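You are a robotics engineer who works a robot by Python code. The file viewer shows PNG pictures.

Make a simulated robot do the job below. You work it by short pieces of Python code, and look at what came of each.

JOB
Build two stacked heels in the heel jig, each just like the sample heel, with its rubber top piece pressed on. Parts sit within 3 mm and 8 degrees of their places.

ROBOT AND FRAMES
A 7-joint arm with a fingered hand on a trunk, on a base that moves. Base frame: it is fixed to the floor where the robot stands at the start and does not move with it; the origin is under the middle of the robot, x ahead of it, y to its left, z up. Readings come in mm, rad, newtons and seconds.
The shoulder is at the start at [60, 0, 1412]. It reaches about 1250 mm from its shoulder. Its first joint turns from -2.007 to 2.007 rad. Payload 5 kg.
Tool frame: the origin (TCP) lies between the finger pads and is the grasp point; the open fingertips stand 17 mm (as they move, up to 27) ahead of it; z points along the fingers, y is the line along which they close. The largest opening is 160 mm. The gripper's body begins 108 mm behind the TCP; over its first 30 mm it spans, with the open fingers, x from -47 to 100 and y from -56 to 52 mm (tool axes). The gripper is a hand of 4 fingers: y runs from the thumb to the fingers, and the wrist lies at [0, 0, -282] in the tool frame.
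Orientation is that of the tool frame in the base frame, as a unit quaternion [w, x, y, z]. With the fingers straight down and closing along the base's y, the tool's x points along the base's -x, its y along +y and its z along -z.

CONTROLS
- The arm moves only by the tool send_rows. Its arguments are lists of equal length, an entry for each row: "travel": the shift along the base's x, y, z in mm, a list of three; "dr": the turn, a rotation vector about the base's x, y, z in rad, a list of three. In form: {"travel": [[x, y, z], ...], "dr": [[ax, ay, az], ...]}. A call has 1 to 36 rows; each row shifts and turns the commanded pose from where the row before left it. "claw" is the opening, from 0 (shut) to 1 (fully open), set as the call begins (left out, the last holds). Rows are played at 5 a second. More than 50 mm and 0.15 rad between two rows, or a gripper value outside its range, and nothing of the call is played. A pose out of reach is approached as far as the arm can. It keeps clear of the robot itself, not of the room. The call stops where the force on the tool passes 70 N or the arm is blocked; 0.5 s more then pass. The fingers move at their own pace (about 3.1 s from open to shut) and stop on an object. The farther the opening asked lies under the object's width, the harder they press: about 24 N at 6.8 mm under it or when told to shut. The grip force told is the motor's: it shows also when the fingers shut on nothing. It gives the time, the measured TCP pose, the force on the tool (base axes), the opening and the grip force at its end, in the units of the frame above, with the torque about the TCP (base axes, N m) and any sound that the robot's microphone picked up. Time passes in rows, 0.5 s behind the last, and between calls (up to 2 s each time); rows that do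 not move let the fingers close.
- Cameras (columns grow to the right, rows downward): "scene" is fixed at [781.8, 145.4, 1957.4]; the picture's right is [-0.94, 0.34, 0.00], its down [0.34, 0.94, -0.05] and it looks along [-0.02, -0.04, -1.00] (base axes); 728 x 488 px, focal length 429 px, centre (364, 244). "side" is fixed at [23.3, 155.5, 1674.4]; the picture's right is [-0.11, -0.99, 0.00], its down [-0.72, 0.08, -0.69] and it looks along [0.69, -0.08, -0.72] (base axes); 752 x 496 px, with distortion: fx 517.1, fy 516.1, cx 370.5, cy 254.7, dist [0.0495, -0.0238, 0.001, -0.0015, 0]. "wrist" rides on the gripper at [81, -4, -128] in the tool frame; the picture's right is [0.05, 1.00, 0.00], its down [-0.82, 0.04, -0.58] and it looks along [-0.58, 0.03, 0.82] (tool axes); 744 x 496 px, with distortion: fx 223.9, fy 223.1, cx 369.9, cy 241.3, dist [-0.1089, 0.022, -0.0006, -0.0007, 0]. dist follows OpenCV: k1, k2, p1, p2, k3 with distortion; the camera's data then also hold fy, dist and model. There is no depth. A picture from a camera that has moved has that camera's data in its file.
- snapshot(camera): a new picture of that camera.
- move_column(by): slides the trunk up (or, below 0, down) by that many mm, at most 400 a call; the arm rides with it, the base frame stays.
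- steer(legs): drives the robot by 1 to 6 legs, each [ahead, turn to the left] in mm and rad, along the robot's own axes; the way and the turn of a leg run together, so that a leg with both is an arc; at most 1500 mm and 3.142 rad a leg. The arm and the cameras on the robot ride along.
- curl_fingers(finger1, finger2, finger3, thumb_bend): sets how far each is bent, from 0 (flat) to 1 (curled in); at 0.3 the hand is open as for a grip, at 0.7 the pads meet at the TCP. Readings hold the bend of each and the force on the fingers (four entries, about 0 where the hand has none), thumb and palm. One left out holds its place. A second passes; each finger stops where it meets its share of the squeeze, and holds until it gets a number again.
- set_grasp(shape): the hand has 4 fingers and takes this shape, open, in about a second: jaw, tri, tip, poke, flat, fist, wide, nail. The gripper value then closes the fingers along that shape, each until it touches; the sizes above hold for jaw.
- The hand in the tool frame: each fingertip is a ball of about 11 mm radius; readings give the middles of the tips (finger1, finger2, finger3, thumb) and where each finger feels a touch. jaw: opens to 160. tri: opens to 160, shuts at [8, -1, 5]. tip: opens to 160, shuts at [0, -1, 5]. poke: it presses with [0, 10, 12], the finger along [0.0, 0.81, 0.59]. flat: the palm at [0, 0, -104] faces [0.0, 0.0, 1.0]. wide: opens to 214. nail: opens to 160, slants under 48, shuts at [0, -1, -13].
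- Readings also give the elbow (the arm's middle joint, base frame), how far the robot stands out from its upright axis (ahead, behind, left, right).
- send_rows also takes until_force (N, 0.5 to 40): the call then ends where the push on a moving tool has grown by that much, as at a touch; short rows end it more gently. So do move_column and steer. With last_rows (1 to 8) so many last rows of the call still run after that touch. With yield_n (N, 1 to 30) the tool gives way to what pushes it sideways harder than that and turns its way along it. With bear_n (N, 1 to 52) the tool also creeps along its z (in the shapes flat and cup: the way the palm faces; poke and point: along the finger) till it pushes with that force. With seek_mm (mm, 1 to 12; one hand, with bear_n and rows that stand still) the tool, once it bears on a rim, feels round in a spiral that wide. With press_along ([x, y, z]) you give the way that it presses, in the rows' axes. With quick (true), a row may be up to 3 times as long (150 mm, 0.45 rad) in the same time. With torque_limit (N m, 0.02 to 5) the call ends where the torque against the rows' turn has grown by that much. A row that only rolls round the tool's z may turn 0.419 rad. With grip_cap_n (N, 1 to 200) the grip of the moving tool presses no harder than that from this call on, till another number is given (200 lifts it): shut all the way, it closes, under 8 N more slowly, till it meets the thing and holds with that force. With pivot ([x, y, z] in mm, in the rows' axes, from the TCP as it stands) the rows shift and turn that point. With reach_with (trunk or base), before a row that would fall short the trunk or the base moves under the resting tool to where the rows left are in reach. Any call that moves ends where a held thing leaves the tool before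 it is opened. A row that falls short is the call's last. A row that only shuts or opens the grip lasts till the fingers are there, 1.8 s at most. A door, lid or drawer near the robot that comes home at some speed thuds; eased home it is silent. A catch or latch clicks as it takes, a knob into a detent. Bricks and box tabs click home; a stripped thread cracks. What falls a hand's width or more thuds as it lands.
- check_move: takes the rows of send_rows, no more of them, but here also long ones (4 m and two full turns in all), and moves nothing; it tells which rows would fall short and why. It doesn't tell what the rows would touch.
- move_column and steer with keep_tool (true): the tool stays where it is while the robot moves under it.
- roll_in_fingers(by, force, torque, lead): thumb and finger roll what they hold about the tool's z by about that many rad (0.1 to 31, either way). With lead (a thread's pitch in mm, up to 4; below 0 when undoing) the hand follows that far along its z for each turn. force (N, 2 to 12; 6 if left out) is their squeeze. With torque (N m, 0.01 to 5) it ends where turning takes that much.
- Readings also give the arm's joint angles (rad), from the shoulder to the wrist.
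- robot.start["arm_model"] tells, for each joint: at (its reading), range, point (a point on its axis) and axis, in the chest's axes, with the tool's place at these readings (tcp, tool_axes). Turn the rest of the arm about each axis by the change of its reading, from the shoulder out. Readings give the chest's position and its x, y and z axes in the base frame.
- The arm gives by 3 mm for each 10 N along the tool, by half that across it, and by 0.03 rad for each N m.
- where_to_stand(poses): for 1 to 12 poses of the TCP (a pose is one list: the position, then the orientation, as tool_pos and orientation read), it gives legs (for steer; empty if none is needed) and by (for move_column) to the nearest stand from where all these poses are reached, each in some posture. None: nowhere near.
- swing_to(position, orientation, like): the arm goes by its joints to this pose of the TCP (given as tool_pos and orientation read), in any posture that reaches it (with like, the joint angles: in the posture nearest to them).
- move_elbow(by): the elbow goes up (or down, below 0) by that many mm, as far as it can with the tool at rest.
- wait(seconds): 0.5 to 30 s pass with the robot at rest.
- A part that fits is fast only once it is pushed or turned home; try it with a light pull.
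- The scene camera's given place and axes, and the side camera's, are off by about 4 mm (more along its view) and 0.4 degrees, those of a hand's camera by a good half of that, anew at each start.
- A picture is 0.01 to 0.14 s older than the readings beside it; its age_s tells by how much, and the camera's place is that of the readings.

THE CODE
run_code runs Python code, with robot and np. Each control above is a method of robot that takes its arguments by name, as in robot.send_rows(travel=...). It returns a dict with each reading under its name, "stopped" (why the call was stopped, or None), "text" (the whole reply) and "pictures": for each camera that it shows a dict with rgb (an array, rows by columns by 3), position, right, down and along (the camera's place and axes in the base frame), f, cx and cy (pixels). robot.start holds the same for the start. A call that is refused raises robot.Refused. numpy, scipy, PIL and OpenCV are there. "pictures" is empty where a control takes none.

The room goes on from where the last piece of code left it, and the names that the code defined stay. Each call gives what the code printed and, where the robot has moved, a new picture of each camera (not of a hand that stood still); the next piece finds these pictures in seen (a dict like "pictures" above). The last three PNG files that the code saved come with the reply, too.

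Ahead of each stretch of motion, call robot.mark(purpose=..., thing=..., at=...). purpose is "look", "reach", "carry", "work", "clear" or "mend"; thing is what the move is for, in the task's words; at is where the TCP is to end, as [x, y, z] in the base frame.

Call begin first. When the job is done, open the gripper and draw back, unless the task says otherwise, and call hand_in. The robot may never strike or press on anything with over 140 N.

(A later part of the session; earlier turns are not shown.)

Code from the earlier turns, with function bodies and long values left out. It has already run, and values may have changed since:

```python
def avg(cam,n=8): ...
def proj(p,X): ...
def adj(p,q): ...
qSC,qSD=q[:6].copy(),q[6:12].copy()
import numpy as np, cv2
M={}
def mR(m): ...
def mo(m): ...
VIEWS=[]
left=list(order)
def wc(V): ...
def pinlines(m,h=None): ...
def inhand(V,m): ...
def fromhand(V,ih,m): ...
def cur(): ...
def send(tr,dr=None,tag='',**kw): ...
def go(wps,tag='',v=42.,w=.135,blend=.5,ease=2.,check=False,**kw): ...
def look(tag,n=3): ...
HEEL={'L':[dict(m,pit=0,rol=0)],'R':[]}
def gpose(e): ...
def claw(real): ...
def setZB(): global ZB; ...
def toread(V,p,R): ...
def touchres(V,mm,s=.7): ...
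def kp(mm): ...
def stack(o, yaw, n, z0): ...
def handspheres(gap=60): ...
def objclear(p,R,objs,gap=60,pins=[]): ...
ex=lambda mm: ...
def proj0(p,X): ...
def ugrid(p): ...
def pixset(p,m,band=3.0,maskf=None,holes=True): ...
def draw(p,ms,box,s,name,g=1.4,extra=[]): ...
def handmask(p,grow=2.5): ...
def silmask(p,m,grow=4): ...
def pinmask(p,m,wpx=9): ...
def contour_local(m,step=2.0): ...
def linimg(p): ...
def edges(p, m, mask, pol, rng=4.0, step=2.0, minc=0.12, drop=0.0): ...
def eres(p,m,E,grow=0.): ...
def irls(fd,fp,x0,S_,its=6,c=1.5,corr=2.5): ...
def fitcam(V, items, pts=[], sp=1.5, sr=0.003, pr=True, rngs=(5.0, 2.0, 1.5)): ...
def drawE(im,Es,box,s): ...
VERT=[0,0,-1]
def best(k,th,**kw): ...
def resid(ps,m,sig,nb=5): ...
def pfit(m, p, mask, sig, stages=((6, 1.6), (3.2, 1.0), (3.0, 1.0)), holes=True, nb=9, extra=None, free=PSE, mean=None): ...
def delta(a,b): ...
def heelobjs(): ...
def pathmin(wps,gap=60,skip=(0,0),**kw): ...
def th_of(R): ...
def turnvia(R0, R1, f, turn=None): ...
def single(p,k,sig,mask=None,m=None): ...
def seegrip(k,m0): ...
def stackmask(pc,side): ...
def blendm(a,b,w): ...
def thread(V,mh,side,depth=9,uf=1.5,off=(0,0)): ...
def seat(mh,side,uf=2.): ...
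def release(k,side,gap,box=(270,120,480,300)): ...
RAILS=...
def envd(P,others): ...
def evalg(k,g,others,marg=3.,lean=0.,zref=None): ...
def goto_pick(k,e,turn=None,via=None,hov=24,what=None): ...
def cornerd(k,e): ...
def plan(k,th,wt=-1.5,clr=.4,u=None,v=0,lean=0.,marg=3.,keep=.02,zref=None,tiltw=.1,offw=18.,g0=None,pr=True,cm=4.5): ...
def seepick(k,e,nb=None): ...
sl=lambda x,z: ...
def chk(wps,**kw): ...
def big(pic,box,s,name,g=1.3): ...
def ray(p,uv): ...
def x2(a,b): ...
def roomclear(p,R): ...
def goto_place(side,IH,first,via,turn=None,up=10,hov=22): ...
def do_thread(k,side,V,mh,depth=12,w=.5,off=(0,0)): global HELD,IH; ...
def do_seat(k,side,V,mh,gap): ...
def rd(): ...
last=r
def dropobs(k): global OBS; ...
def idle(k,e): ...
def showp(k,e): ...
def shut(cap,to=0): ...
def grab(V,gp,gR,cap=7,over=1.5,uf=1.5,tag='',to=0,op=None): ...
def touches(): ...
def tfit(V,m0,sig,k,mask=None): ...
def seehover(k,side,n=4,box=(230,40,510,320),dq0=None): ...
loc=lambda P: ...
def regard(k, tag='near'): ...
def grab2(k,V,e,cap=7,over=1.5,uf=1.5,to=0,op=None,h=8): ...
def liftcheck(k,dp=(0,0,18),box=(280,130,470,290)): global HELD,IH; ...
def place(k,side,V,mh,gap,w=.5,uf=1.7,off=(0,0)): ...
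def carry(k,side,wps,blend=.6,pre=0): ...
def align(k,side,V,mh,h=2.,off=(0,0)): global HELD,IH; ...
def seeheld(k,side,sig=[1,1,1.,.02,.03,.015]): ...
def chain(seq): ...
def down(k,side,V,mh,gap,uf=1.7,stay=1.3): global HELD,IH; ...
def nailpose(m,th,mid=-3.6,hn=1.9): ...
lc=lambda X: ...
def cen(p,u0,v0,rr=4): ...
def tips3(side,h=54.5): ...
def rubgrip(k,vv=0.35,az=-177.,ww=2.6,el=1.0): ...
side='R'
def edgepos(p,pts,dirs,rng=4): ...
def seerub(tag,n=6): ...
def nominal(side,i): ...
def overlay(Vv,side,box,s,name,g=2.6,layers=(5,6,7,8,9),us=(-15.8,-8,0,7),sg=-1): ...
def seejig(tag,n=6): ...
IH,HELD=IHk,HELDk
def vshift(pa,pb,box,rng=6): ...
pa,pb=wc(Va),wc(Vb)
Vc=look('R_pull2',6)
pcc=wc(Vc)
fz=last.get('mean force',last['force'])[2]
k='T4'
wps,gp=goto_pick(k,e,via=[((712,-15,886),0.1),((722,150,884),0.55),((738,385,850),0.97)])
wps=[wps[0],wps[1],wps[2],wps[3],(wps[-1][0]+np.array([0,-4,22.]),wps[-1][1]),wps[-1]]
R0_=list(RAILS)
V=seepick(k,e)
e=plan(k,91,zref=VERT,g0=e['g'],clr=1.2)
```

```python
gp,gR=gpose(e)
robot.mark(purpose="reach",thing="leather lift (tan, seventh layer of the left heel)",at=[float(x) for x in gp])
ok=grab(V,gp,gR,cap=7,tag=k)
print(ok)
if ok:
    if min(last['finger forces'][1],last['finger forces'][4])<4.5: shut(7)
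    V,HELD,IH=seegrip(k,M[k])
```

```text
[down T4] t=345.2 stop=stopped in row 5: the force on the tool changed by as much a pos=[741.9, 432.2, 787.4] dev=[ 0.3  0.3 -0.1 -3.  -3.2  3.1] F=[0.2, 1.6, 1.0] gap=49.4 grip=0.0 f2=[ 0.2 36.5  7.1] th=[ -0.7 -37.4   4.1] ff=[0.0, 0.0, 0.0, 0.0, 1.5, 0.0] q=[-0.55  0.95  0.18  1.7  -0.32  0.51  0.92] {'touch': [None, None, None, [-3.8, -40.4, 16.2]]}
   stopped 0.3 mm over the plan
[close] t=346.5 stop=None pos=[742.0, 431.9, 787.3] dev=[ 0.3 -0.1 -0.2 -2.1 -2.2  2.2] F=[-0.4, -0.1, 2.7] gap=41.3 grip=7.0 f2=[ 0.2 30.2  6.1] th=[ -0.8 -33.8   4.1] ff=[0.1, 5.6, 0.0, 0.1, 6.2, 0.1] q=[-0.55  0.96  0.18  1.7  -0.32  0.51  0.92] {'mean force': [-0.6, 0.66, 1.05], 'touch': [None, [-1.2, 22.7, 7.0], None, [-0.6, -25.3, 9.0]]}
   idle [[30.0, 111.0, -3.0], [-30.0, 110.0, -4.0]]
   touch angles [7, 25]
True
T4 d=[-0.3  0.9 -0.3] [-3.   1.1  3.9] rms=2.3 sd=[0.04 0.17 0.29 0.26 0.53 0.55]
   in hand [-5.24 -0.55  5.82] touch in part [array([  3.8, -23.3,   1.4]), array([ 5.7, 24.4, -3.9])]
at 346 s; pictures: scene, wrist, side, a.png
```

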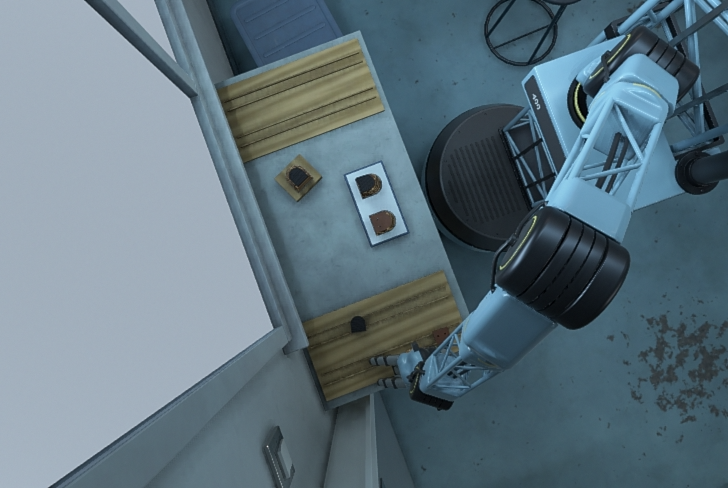

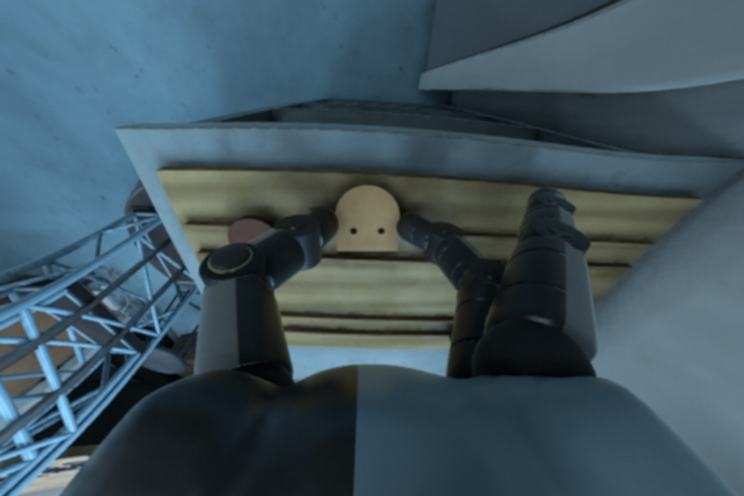

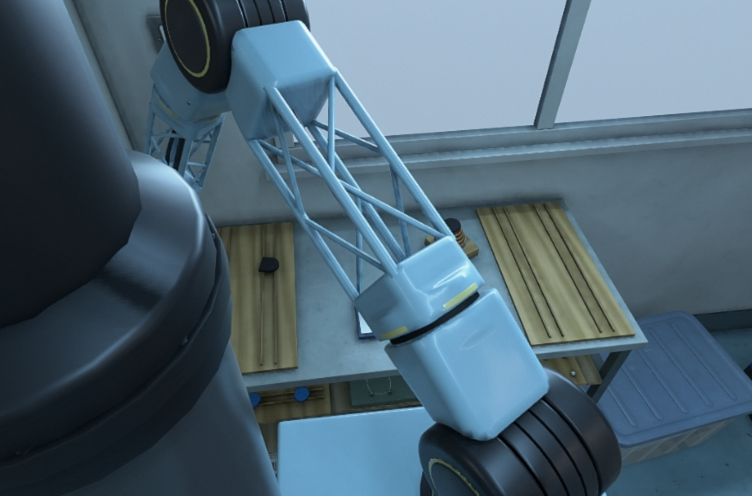

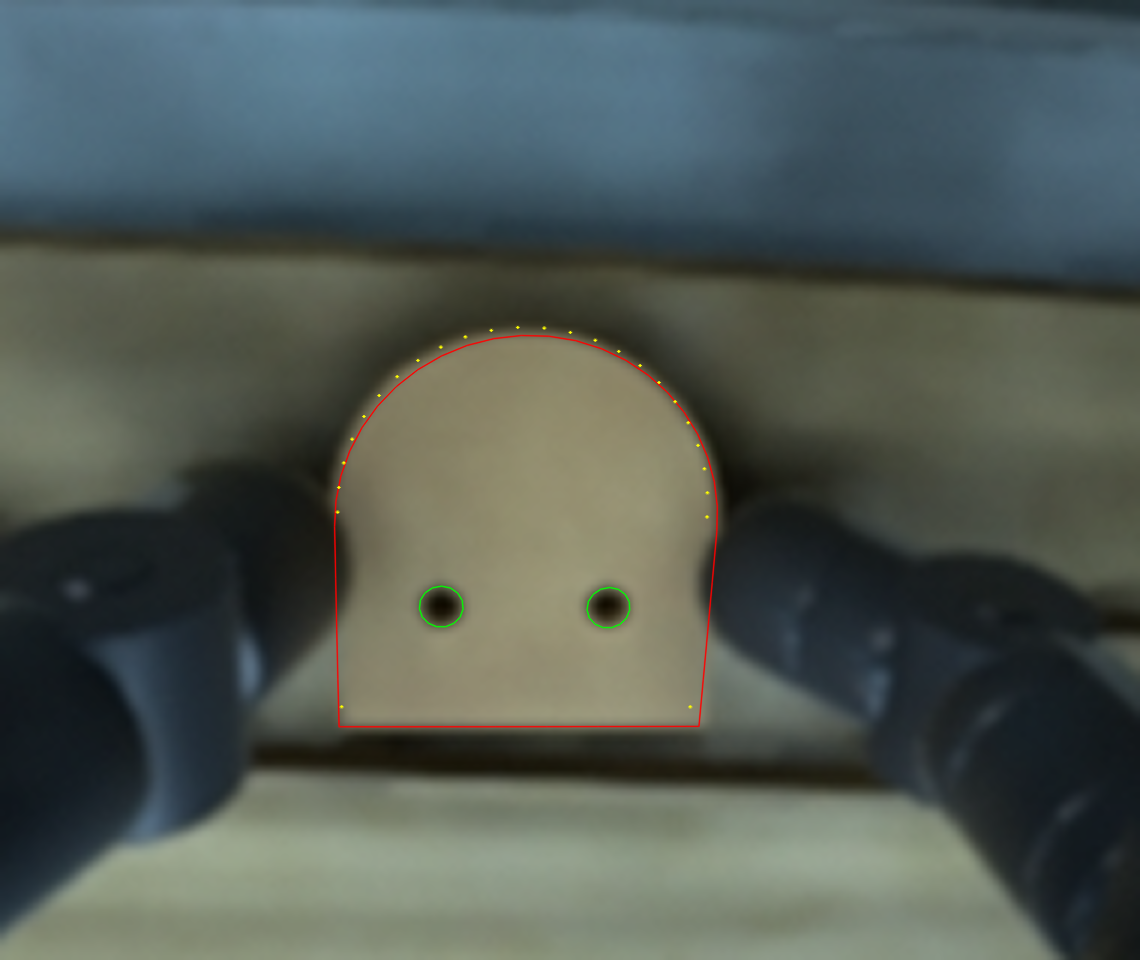

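```python
pc=wc(V)
HELD=pfit(dict(HELD,rol=M[k]['rol'],pit=M[k]['pit']),pc,handmask(pc),(2,2,1.,0.05,0.008,0.004)); IH=inhand(V,HELD); print(delta(HELD,M[k]),IH[0])
p0,R0=cur()
robot.mark(purpose="carry",thing="leather lift (tan, seventh layer of the left heel)",at=[712.,55.,836.])
out=liftcheck(k,dp=(0,-2,22))
print(last.get('stopped'),last.get('touch')); print(IH)
```

```text
d=[-0.5  1.7  1. ] [-1.1  0.4  0.1] rms=2.8 sd=[0.04 0.18 0.28 0.17 0.36 0.21] [-4.42 -0.7   4.53]
[lift T4] t=347.6 stop=None pos=[740.8, 429.5, 810.1] dev=[-1.1 -0.3  0.7 -1.5 -1.7  1.6] F=[-0.3, 1.1, -0.1] gap=41.3 grip=7.0 f2=[ 0.2 30.2  6.1] th=[ -0.8 -33.8   4.1] ff=[0.0, 5.8, 0.1, 0.0, 5.5, 0.0] q=[-0.54  0.92  0.19  1.71 -0.31  0.53  0.91] {'touch': [None, [-0.5, 21.7, 6.7], None, [0.0, -23.8, 7.2]]}
   touch n 1 [[-0.5, 21.7, 6.7], [0.0, -23.8, 7.2]] h [-0.8 -0.8]
d=[-0.1 -0.1 -0.7] [-0.9  1.  -0.8] rms=2.9 sd=[0.05 0.17 0.28 0.27 0.83 0.6 ]
  in hand [-4.46 -0.83  5.19]
None [None, [-0.5, 21.7, 6.7], None, [0.0, -23.8, 7.2]]
(array([-4.46, -0.83,  5.19]), array([[ 0.98, -0.04,  0.22],
       [-0.03, -1.  , -0.01],
       [ 0.22,  0.  , -0.98]]))
at 348 s; pictures: scene, wrist, side, a.png
```

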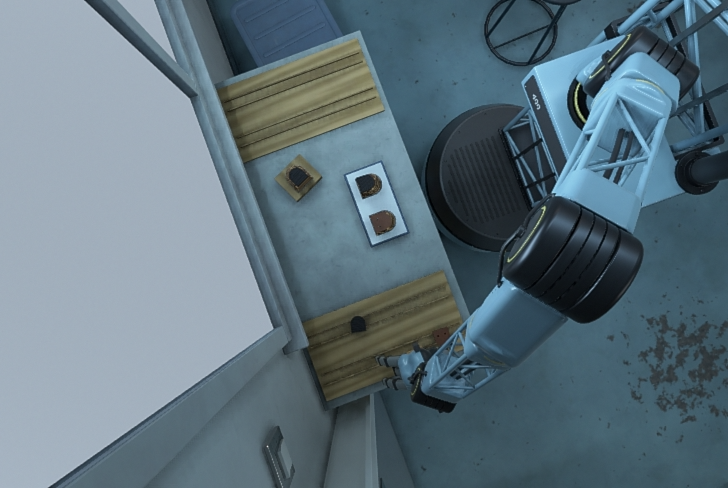

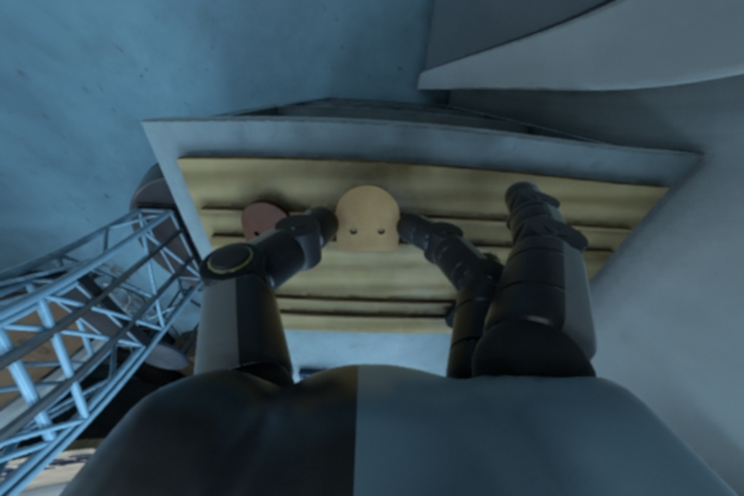

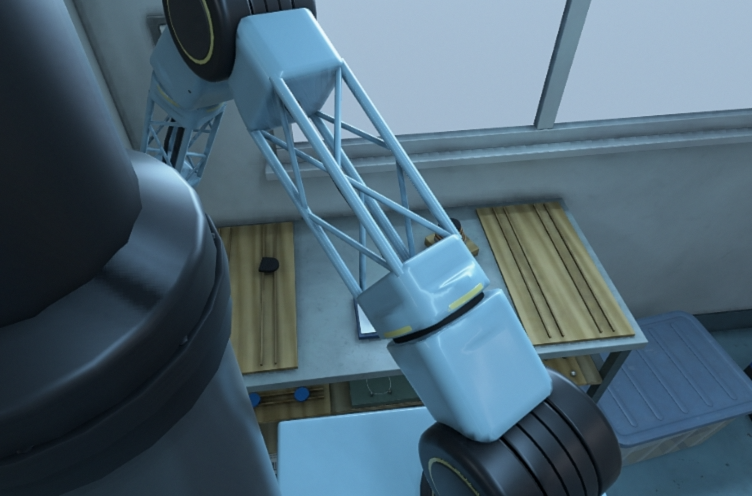

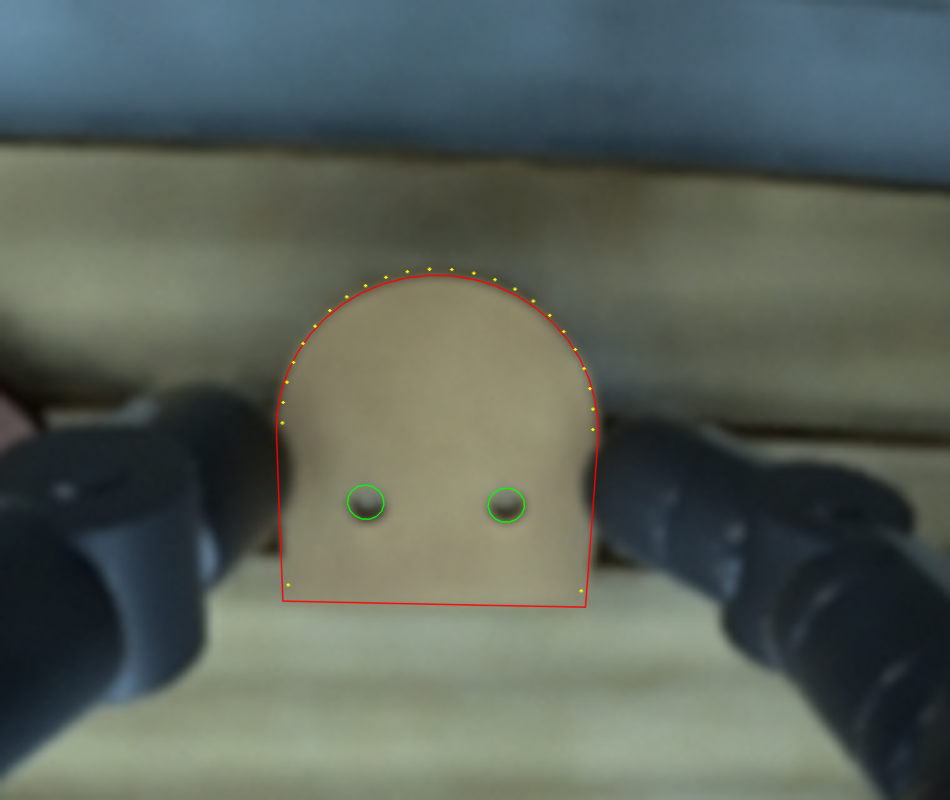

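```python
side='L'
wps,hp=goto_place(side,IH,first=[(-2,-14,14)],via=[((730,330,862),0.25),((716,160,880),0.78)],up=7.5)
print([ (np.round(w[0],1).tolist(), round(float(th_of(w[1])),1)) for w in wps])
chk(wps,blend=0.6)
c_=pathmin(wps,gap=45,blend=0.6); print(c_)
```

```text
hover [713.   56.1 856.6] 178.9 [-0.22 -0.01 -0.98]
[([739.3, 416.3, 823.4], 90.6), ([730.0, 330.0, 862.0], 112.7), ([716.0, 160.0, 880.0], 159.5), ([713.0, 56.1, 878.6], 178.9), ([713.0, 56.1, 856.6], 178.9)]
15 every row is in reach
fingertips at the last pose, as now bent (base frame): [[685.0, 155.0, 860.0], [712.0, 85.0, 851.0], [743.0, 151.0, 846.0], [711.0, 21.0, 854.0]]
rows 15 sample 161.0 heels [322. 317. 304. 272.  30.  26.  20.  16.] 30.0 room 41.0
[[493.26 322.16  40.69]
 [487.76 317.3   46.47]
 [475.07 303.79  60.9 ]
 [458.16 271.7   77.03]
 [439.8  239.23  95.24]
 [420.43 208.18 114.69]
 [400.15 178.11 132.66]
 [368.48 149.61 136.25]
 [337.71 122.73 142.65]
 [308.02  98.65 152.02]
 [279.57  77.42 164.34]
 [249.52  54.5  176.42]
 [214.46  30.05 177.78]
 [182.    26.33 176.2 ]
 [164.9   20.45 173.7 ]
 [160.94  15.52 172.13]]
at 348 s; pictures: scene, wrist, side
```

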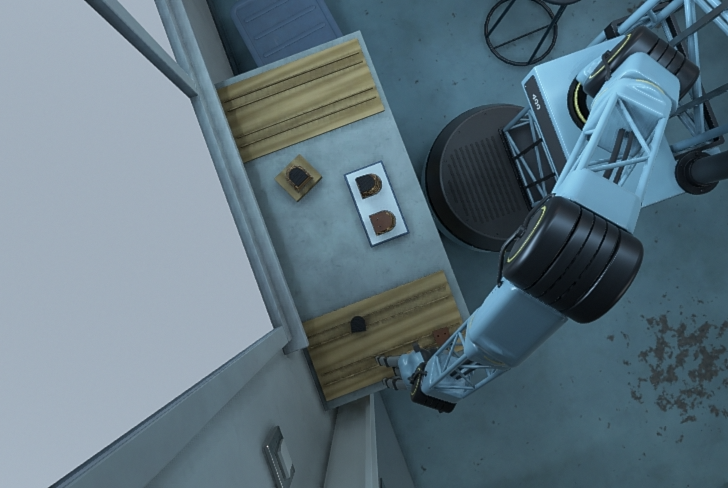

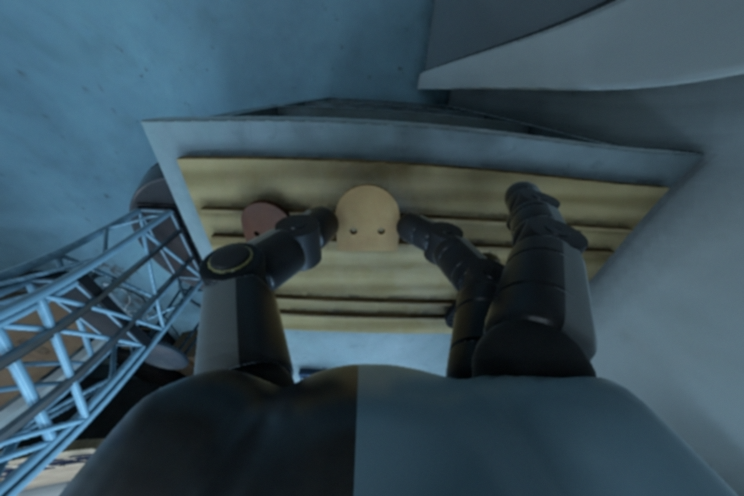

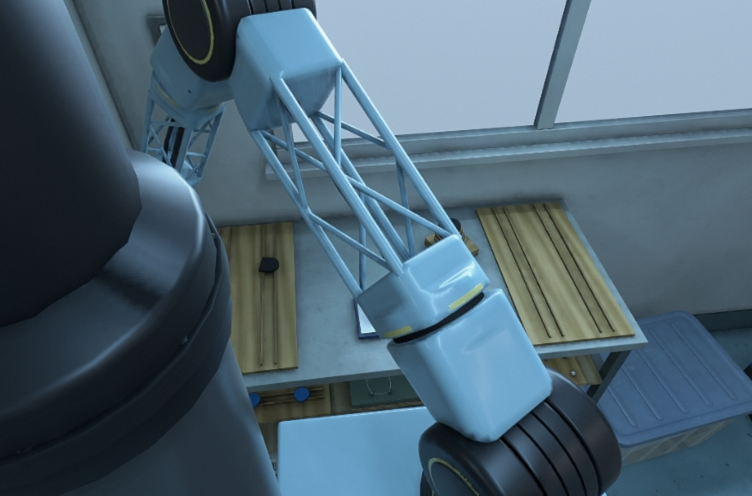

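```python
robot.mark(purpose="carry",thing="leather lift (tan, seventh layer of the left heel)",at=[float(x) for x in wps[-1][0]])
r=carry(k,side,wps)
if not last.get('stopped'):
    V,mh=seehover(k,side)
    print(fromhand(V,IH,HELD)); print(mo(HEEL['L'][0]))
```

```text
[carry T4] t=351.0 stop=None pos=[711.0, 54.6, 855.7] dev=[-2.  -1.5 -0.9 -5.   3.2 -7.8] F=[-0.5, -0.5, -0.3] gap=41.3 grip=6.8 f2=[ 0.2 30.2  6.1] th=[  0.6 -33.    3.9] ff=[0.1, 5.6, 0.1, 0.1, 5.2, 0.1] q=[ 0.44  0.86  0.67  2.04 -0.73  0.76 -0.82] {'touch': [None, [-0.6, 22.2, 6.4], None, [0.2, -24.1, 7.9]]}
dq [-0.94 -1.21 -0.93 -0.96  0.99 -2.17  0.05] +- [0.62 0.68 0.6  2.62 2.7  0.81] rms 0.61 [151]
   touch n 2 [[-0.6, 22.0, 6.6], [0.1, -24.0, 7.6]] h [ 0.5 -0.1]
held d=[ 0.5  0.1 -1.3] [ 1.1 -2.8  0.1] rms=4.6 sd=[0.09 0.04 0.23 0.23 0.72 0.46]
held x=714.7 y=52.8 z=847.7 W=44.8 L=48.0 a=15.8 t=5.9 yaw=-178.2 pit=-2.9 rol=0.3 e=1.00 rms=4.6 [0.4 0.5]
{'x': np.float64(714.2482389182129), 'y': np.float64(52.69273407847027), 'z': np.float64(849.0548288231523), 'yaw': np.float64(-3.130494456055663), 'pit': np.float64(-0.0025241823177371003), 'rol': np.float64(0.003589568082862815), 'W': 44.75, 'L': 47.989999999999995, 'a': 15.8, 't': 5.9, 'e': 1, 'rms': 2.877902423171372, 'sigs': [0.4, 0.5], 'rh': 2.6, 'sd': array([0.05, 0.17, 0.28, 0.  , 0.01, 0.01])}
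[716.21  55.13 783.09]
at 351 s; pictures: scene, wrist, side, a.png
```

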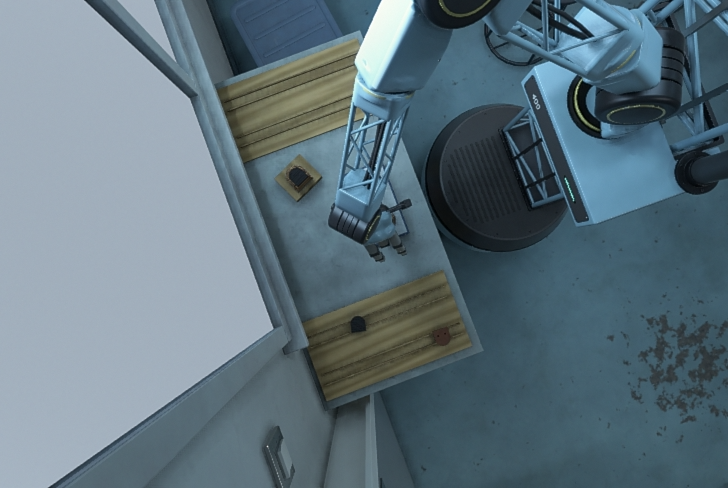

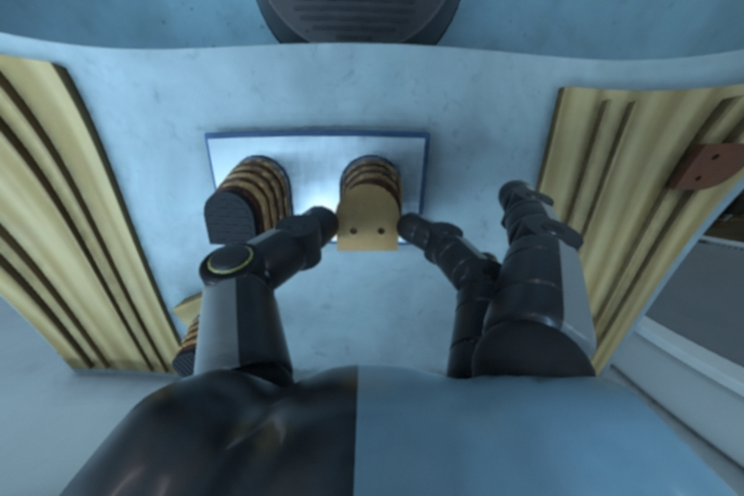

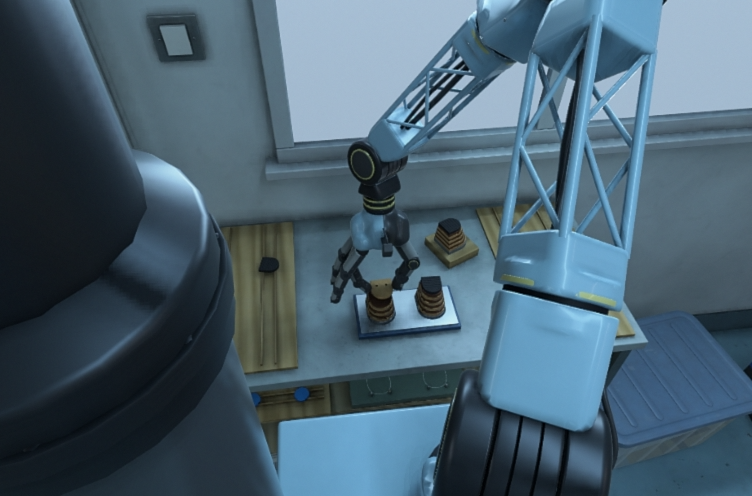

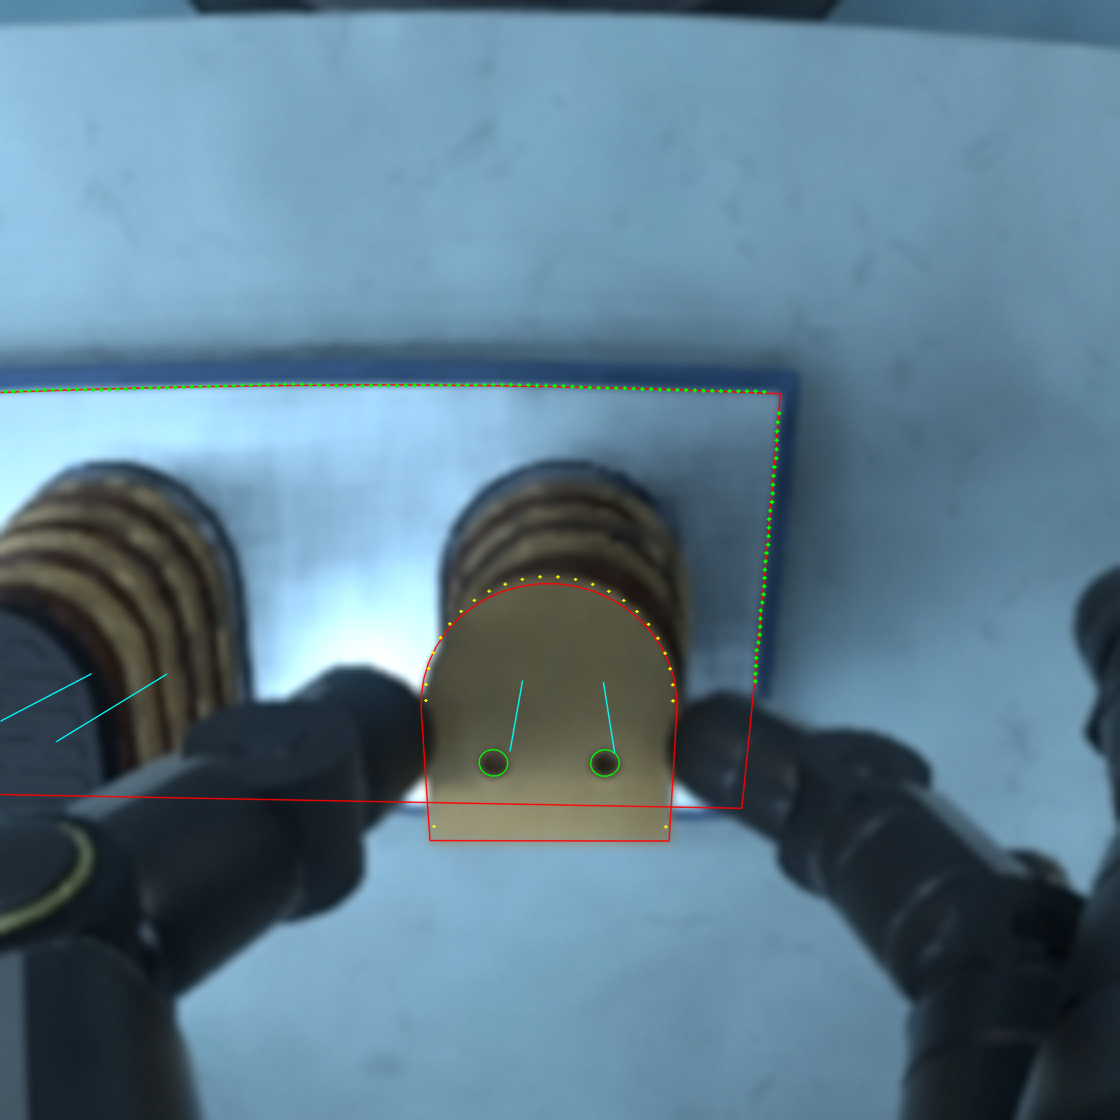

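```python
mh=blendm(fromhand(V,IH,HELD),mh,.55)
robot.mark(purpose="carry",thing="leather lift (tan, seventh layer of the left heel)",at=[712.7,57.0,834.5])
r=align(k,side,V,mh,h=1.8)
V,mh=seeheld(k,side,[.7,.7,.4,.02,.01,.01])
print(mo(fromhand(V,IH,HELD)))
sd=adj(avg('side',8),qSD); draw(sd,[nominal('L',6),mh],(355,265,410,325),14,'c.png',1.8)
```

```text
corr [ 1.5  2.4 -3.1] [ 0.3 -1.7 -0.3]
[align] t=351.6 stop=None pos=[713.5, 56.1, 853.5] dev=[-0.1 -1.4  0.6 -1.2  6.9  2.5] F=[-0.5, -0.2, 0.3] gap=41.3 grip=6.7 f2=[ 0.2 30.2  6.1] th=[  0.6 -33.    3.9] ff=[0.0, 5.6, 0.1, 0.0, 5.3, 0.0] q=[ 0.43  0.85  0.66  2.05 -0.74  0.73 -0.8 ] {'touch': [None, [-1.3, 22.4, 7.1], None, [-0.2, -23.7, 7.5]]}
dq [-0.3  -0.48  0.28 -0.61  0.31  1.34 -0.02] +- [0.61 0.68 0.59 2.63 2.69 0.78] rms 0.55 [155]
d=[ 0.  -0.  -0.1] [ 0.3 -0.4 -0.3] rms=4.0 sd=[0.09 0.04 0.24 0.23 0.48 0.47]
held x=716.5 y=55.5 z=846.4 W=44.8 L=48.0 a=15.8 t=5.9 yaw=-178.5 pit=-0.5 rol=-0.3 e=1.00 rms=4.0 [0.4 0.5]
[716.47  55.54 846.55]
at 352 s; pictures: scene, wrist, side, a.png, c.png
```

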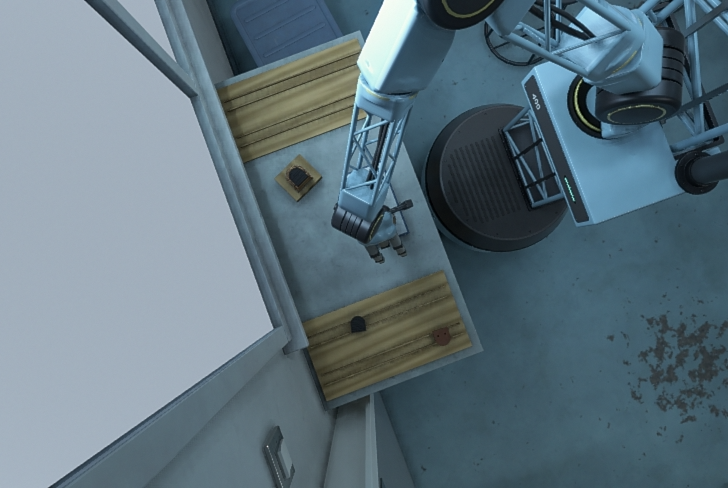

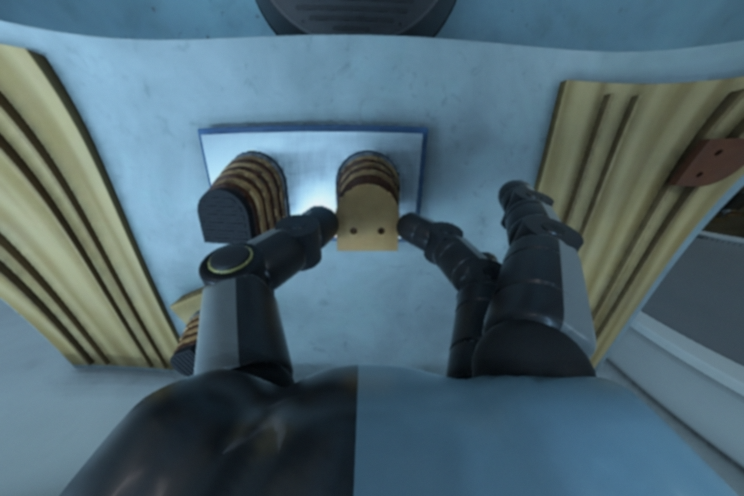

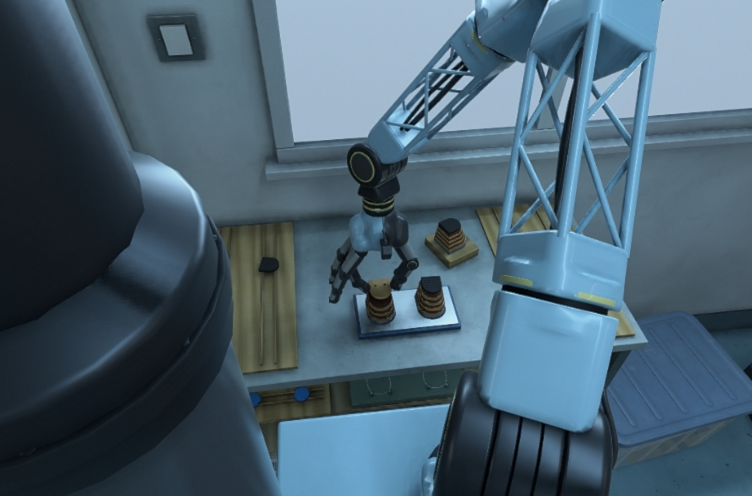

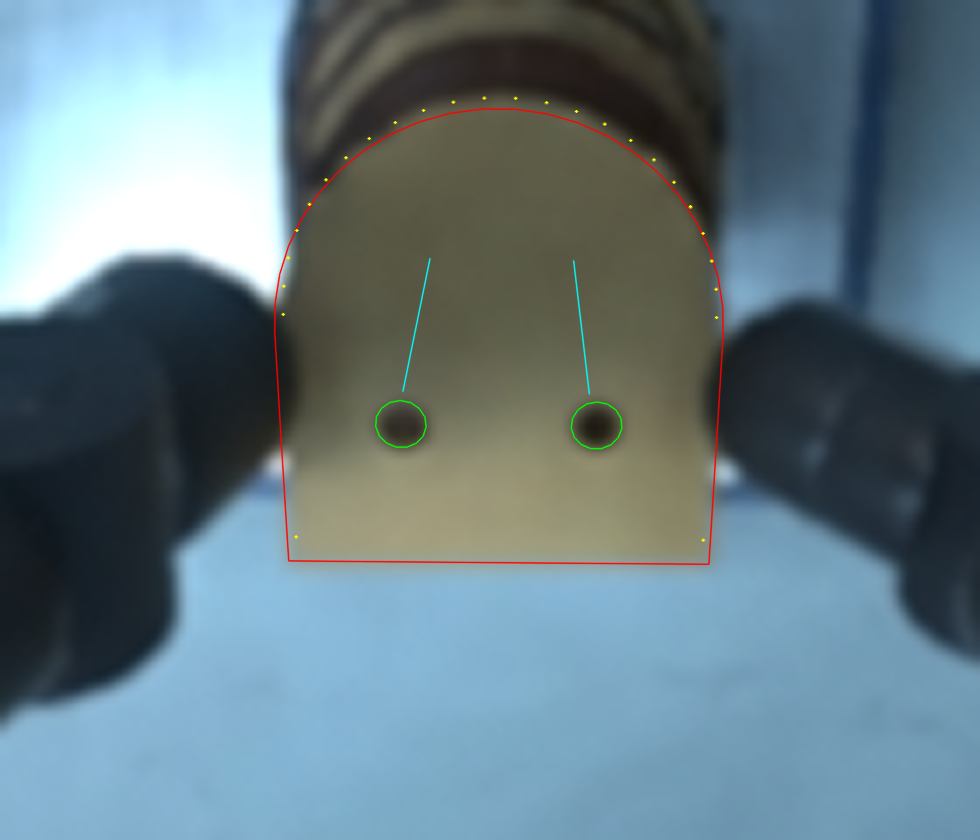

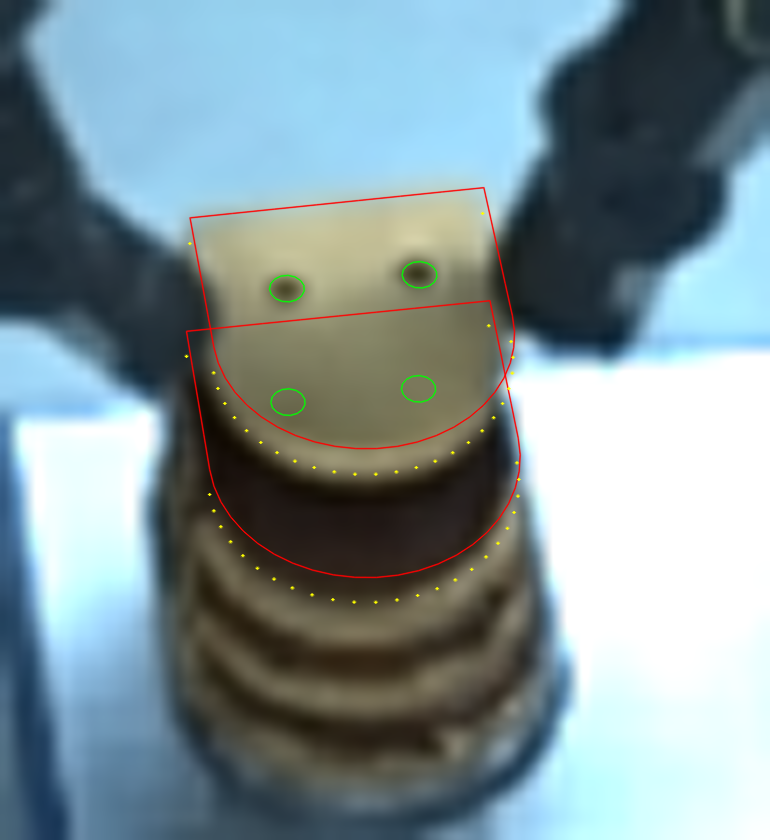

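```python
robot.mark(purpose="carry",thing="leather lift (tan, seventh layer of the left heel)",at=[713.2,55.7,834.3])
out=down(k,side,V,mh,55.)
print(len(HEEL['L']), left)
sd=adj(avg('side',8),qSD); draw(sd,[nominal('L',7),nominal('R',9)],(350,265,460,330),10,'c.png',1.6)
```

```text
[seat] t=353.2 stop=stopped in row 6: the force on the tool changed by as much a pos=[713.0, 56.5, 850.8] dev=[ 0.1 -0.1  0.  -0.7  3.7  1.8] F=[0.6, 0.2, 0.3] gap=41.7 grip=6.7 f2=[ 0.2 30.2  6.1] th=[  0.6 -33.    3.9] ff=[0.1, 5.9, 0.1, 0.0, 5.6, 0.0] q=[ 0.43  0.86  0.66  2.05 -0.75  0.72 -0.8 ] {'touch': [None, [-1.5, 22.8, 6.3], None, [-0.9, -24.6, 6.6]]}
   corr [-0.3 -0.4 -0.5] 18.5 over the seat (of 20.7)
NOT RELEASED
7 ['B1', 'RubL']
at 353 s; pictures: scene, wrist, side, c.png
```

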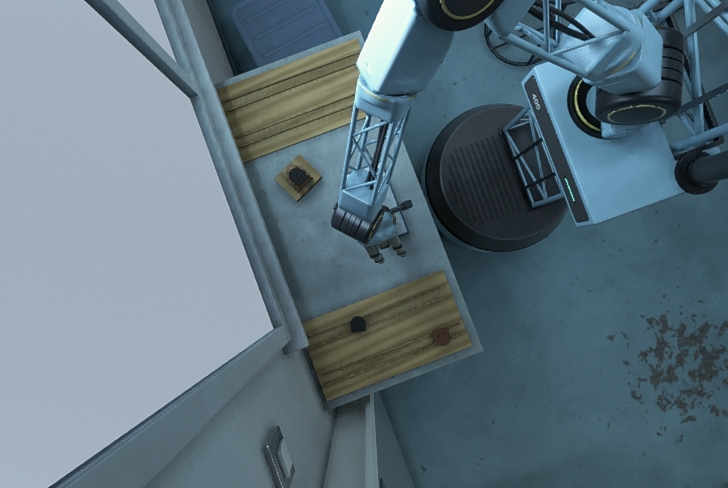

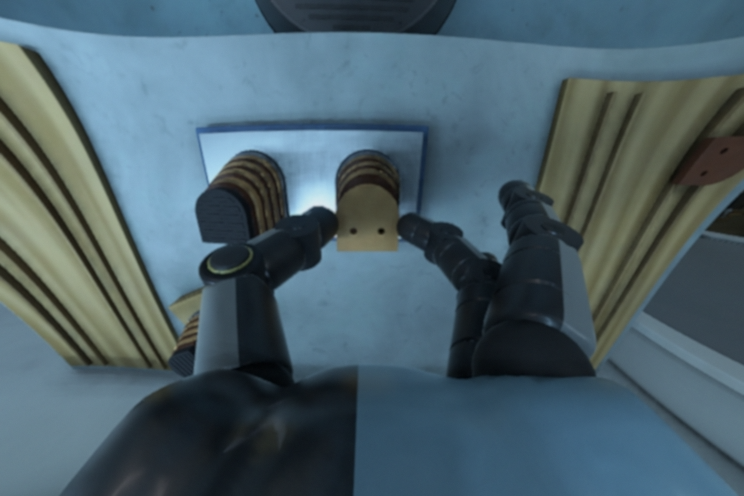

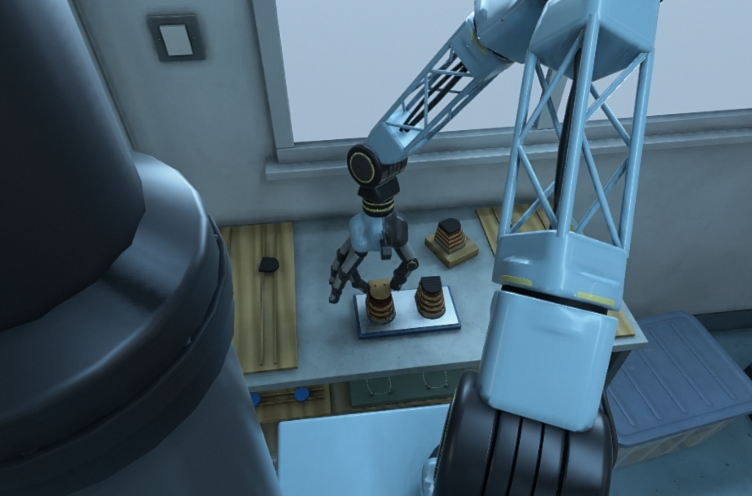

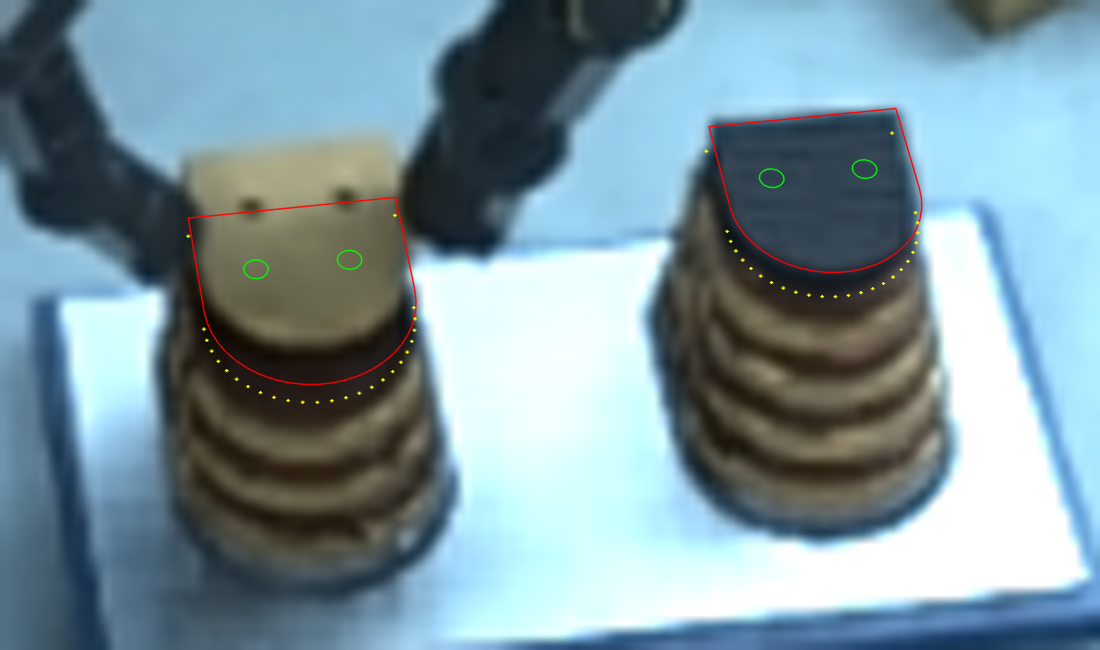

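```python
IHk,HELDk=IH,HELD
V,mh=seeheld(k,side,[.9,.9,.6,.02,.04,.02])
print(mo(fromhand(V,IH,HELD)))
pc=wc(V); big(pc,(338,215,398,250),16,'b.png',2.6)
big(wc(VIEWS[-2]),(338,215,398,250),16,'c.png',2.6)
for i in (0,1):
    X=pinlines(HEEL['L'][0],55.)[i][1]; print(X,(proj(pc,X[None])[0]-np.array([338,215])+.5)*16)
for s_ in (-10,10):
    for w in (0,-6):
        X=mo(mh)+mR(mh)@np.array([0,s_,w]); print(s_,w,X,(proj(pc,X[None])[0]-np.array([338,215])+.5)*16)
```

```text
dq [ 0.79  0.19  0.41 -0.06 -0.63  0.7  -0.02] +- [0.61 0.67 0.59 2.63 2.69 0.77] rms 0.59 [155]
d=[ 0.2 -0.   0. ] [ 0.1 -0.6 -1.1] rms=4.1 sd=[0.1  0.04 0.26 0.26 0.7  0.63]
held x=717.6 y=55.7 z=844.3 W=44.8 L=48.0 a=15.8 t=5.9 yaw=-178.4 pit=-1.2 rol=-1.4 e=1.00 rms=4.1 [0.4 0.5]
[717.47  55.68 844.25]
[716.04  65.12 838.09] [675.2  180.63]
[716.39  45.13 838.09] [241.65 174.64]
-10 0 [717.36  65.66 844.54] [691.51 258.08]
-10 -6 [717.22  65.8  838.55] [689.04 208.57]
10 0 [717.92  45.67 844.04] [244.35 252.35]
10 -6 [717.79  45.82 838.05] [256.58 203.15]
at 353 s; pictures: a.png, b.png, c.png
```

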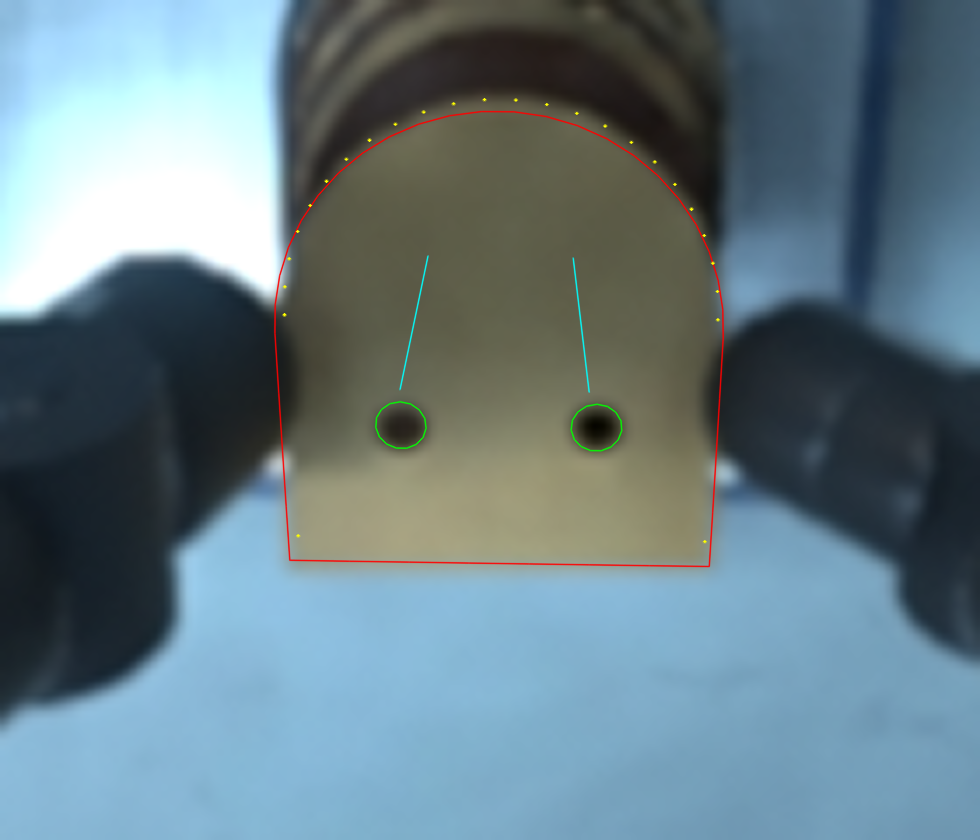

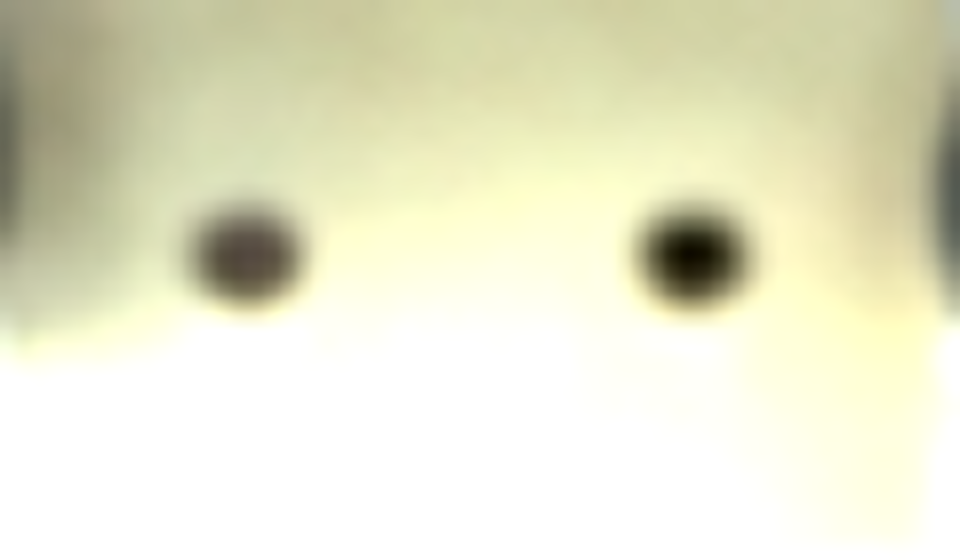

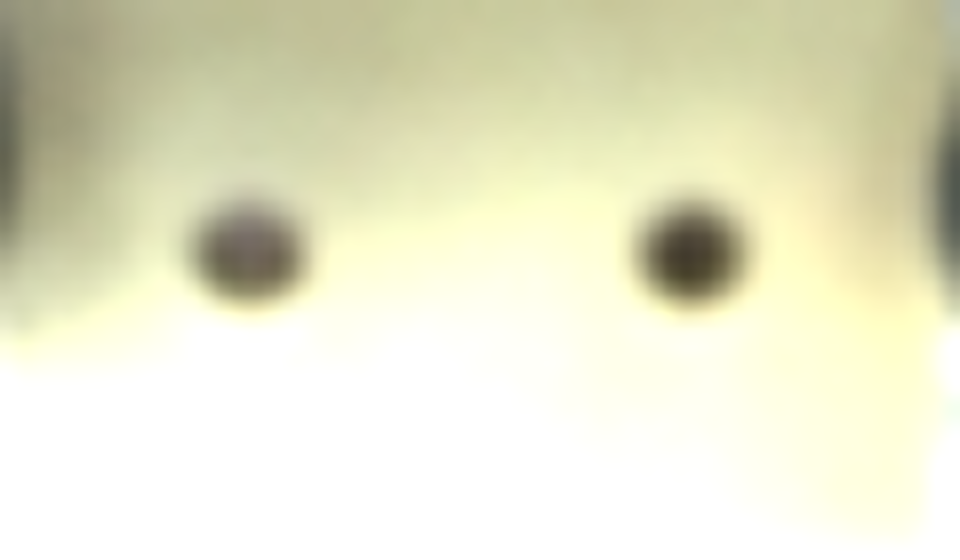

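```python
IH,HELD=IHk,HELDk
mh=blendm(fromhand(V,IH,HELD),mh,.5)
robot.mark(purpose="mend",thing="leather lift (tan, seventh layer of the left heel)",at=[711.7,55.8,834.3])
r=align(k,side,V,mh,h=1.2)
V,mh=seeheld(k,side,[.7,.7,.4,.02,.01,.01])
print(mo(fromhand(V,IH,HELD)))
sd=adj(avg('side',8),qSD); draw(sd,[nominal('L',6),mh],(355,265,410,325),14,'c.png',1.8)
pc=wc(V); big(pc,(338,215,398,250),16,'b.png',2.6)
```

```text
corr [-1.4 -0.4  0.3] [-0.8 -0.9 -0.6]
[align] t=354.0 stop=None pos=[714.4, 56.2, 851.9] dev=[ 2.9  0.2  1.  -3.  -6.   1.2] F=[-0.3, -0.1, 0.8] gap=41.7 grip=7.1 f2=[ 0.2 30.2  6.1] th=[  0.6 -33.    3.9] ff=[0.0, 5.7, 0.0, 0.0, 5.3, 0.1] q=[ 0.41  0.84  0.64  2.06 -0.77  0.7  -0.76] {'touch': [None, [-1.0, 22.3, 6.9], None, [0.1, -24.1, 7.9]]}
dq [ 0.51 -0.26 -0.28 -0.17 -0.6   0.9   0.01] +- [0.61 0.67 0.59 2.63 2.7  0.76] rms 0.57 [155]
d=[-0.2 -0.   0. ] [ 0.6 -0.2 -0.1] rms=4.5 sd=[0.1  0.04 0.25 0.22 0.44 0.39]
held x=716.6 y=54.6 z=844.5 W=44.8 L=48.0 a=15.8 t=5.9 yaw=-178.4 pit=-0.1 rol=-0.0 e=1.00 rms=4.5 [0.4 0.5]
[716.78  54.6  844.43]
at 354 s; pictures: scene, wrist, side, a.png, c.png, b.png
```

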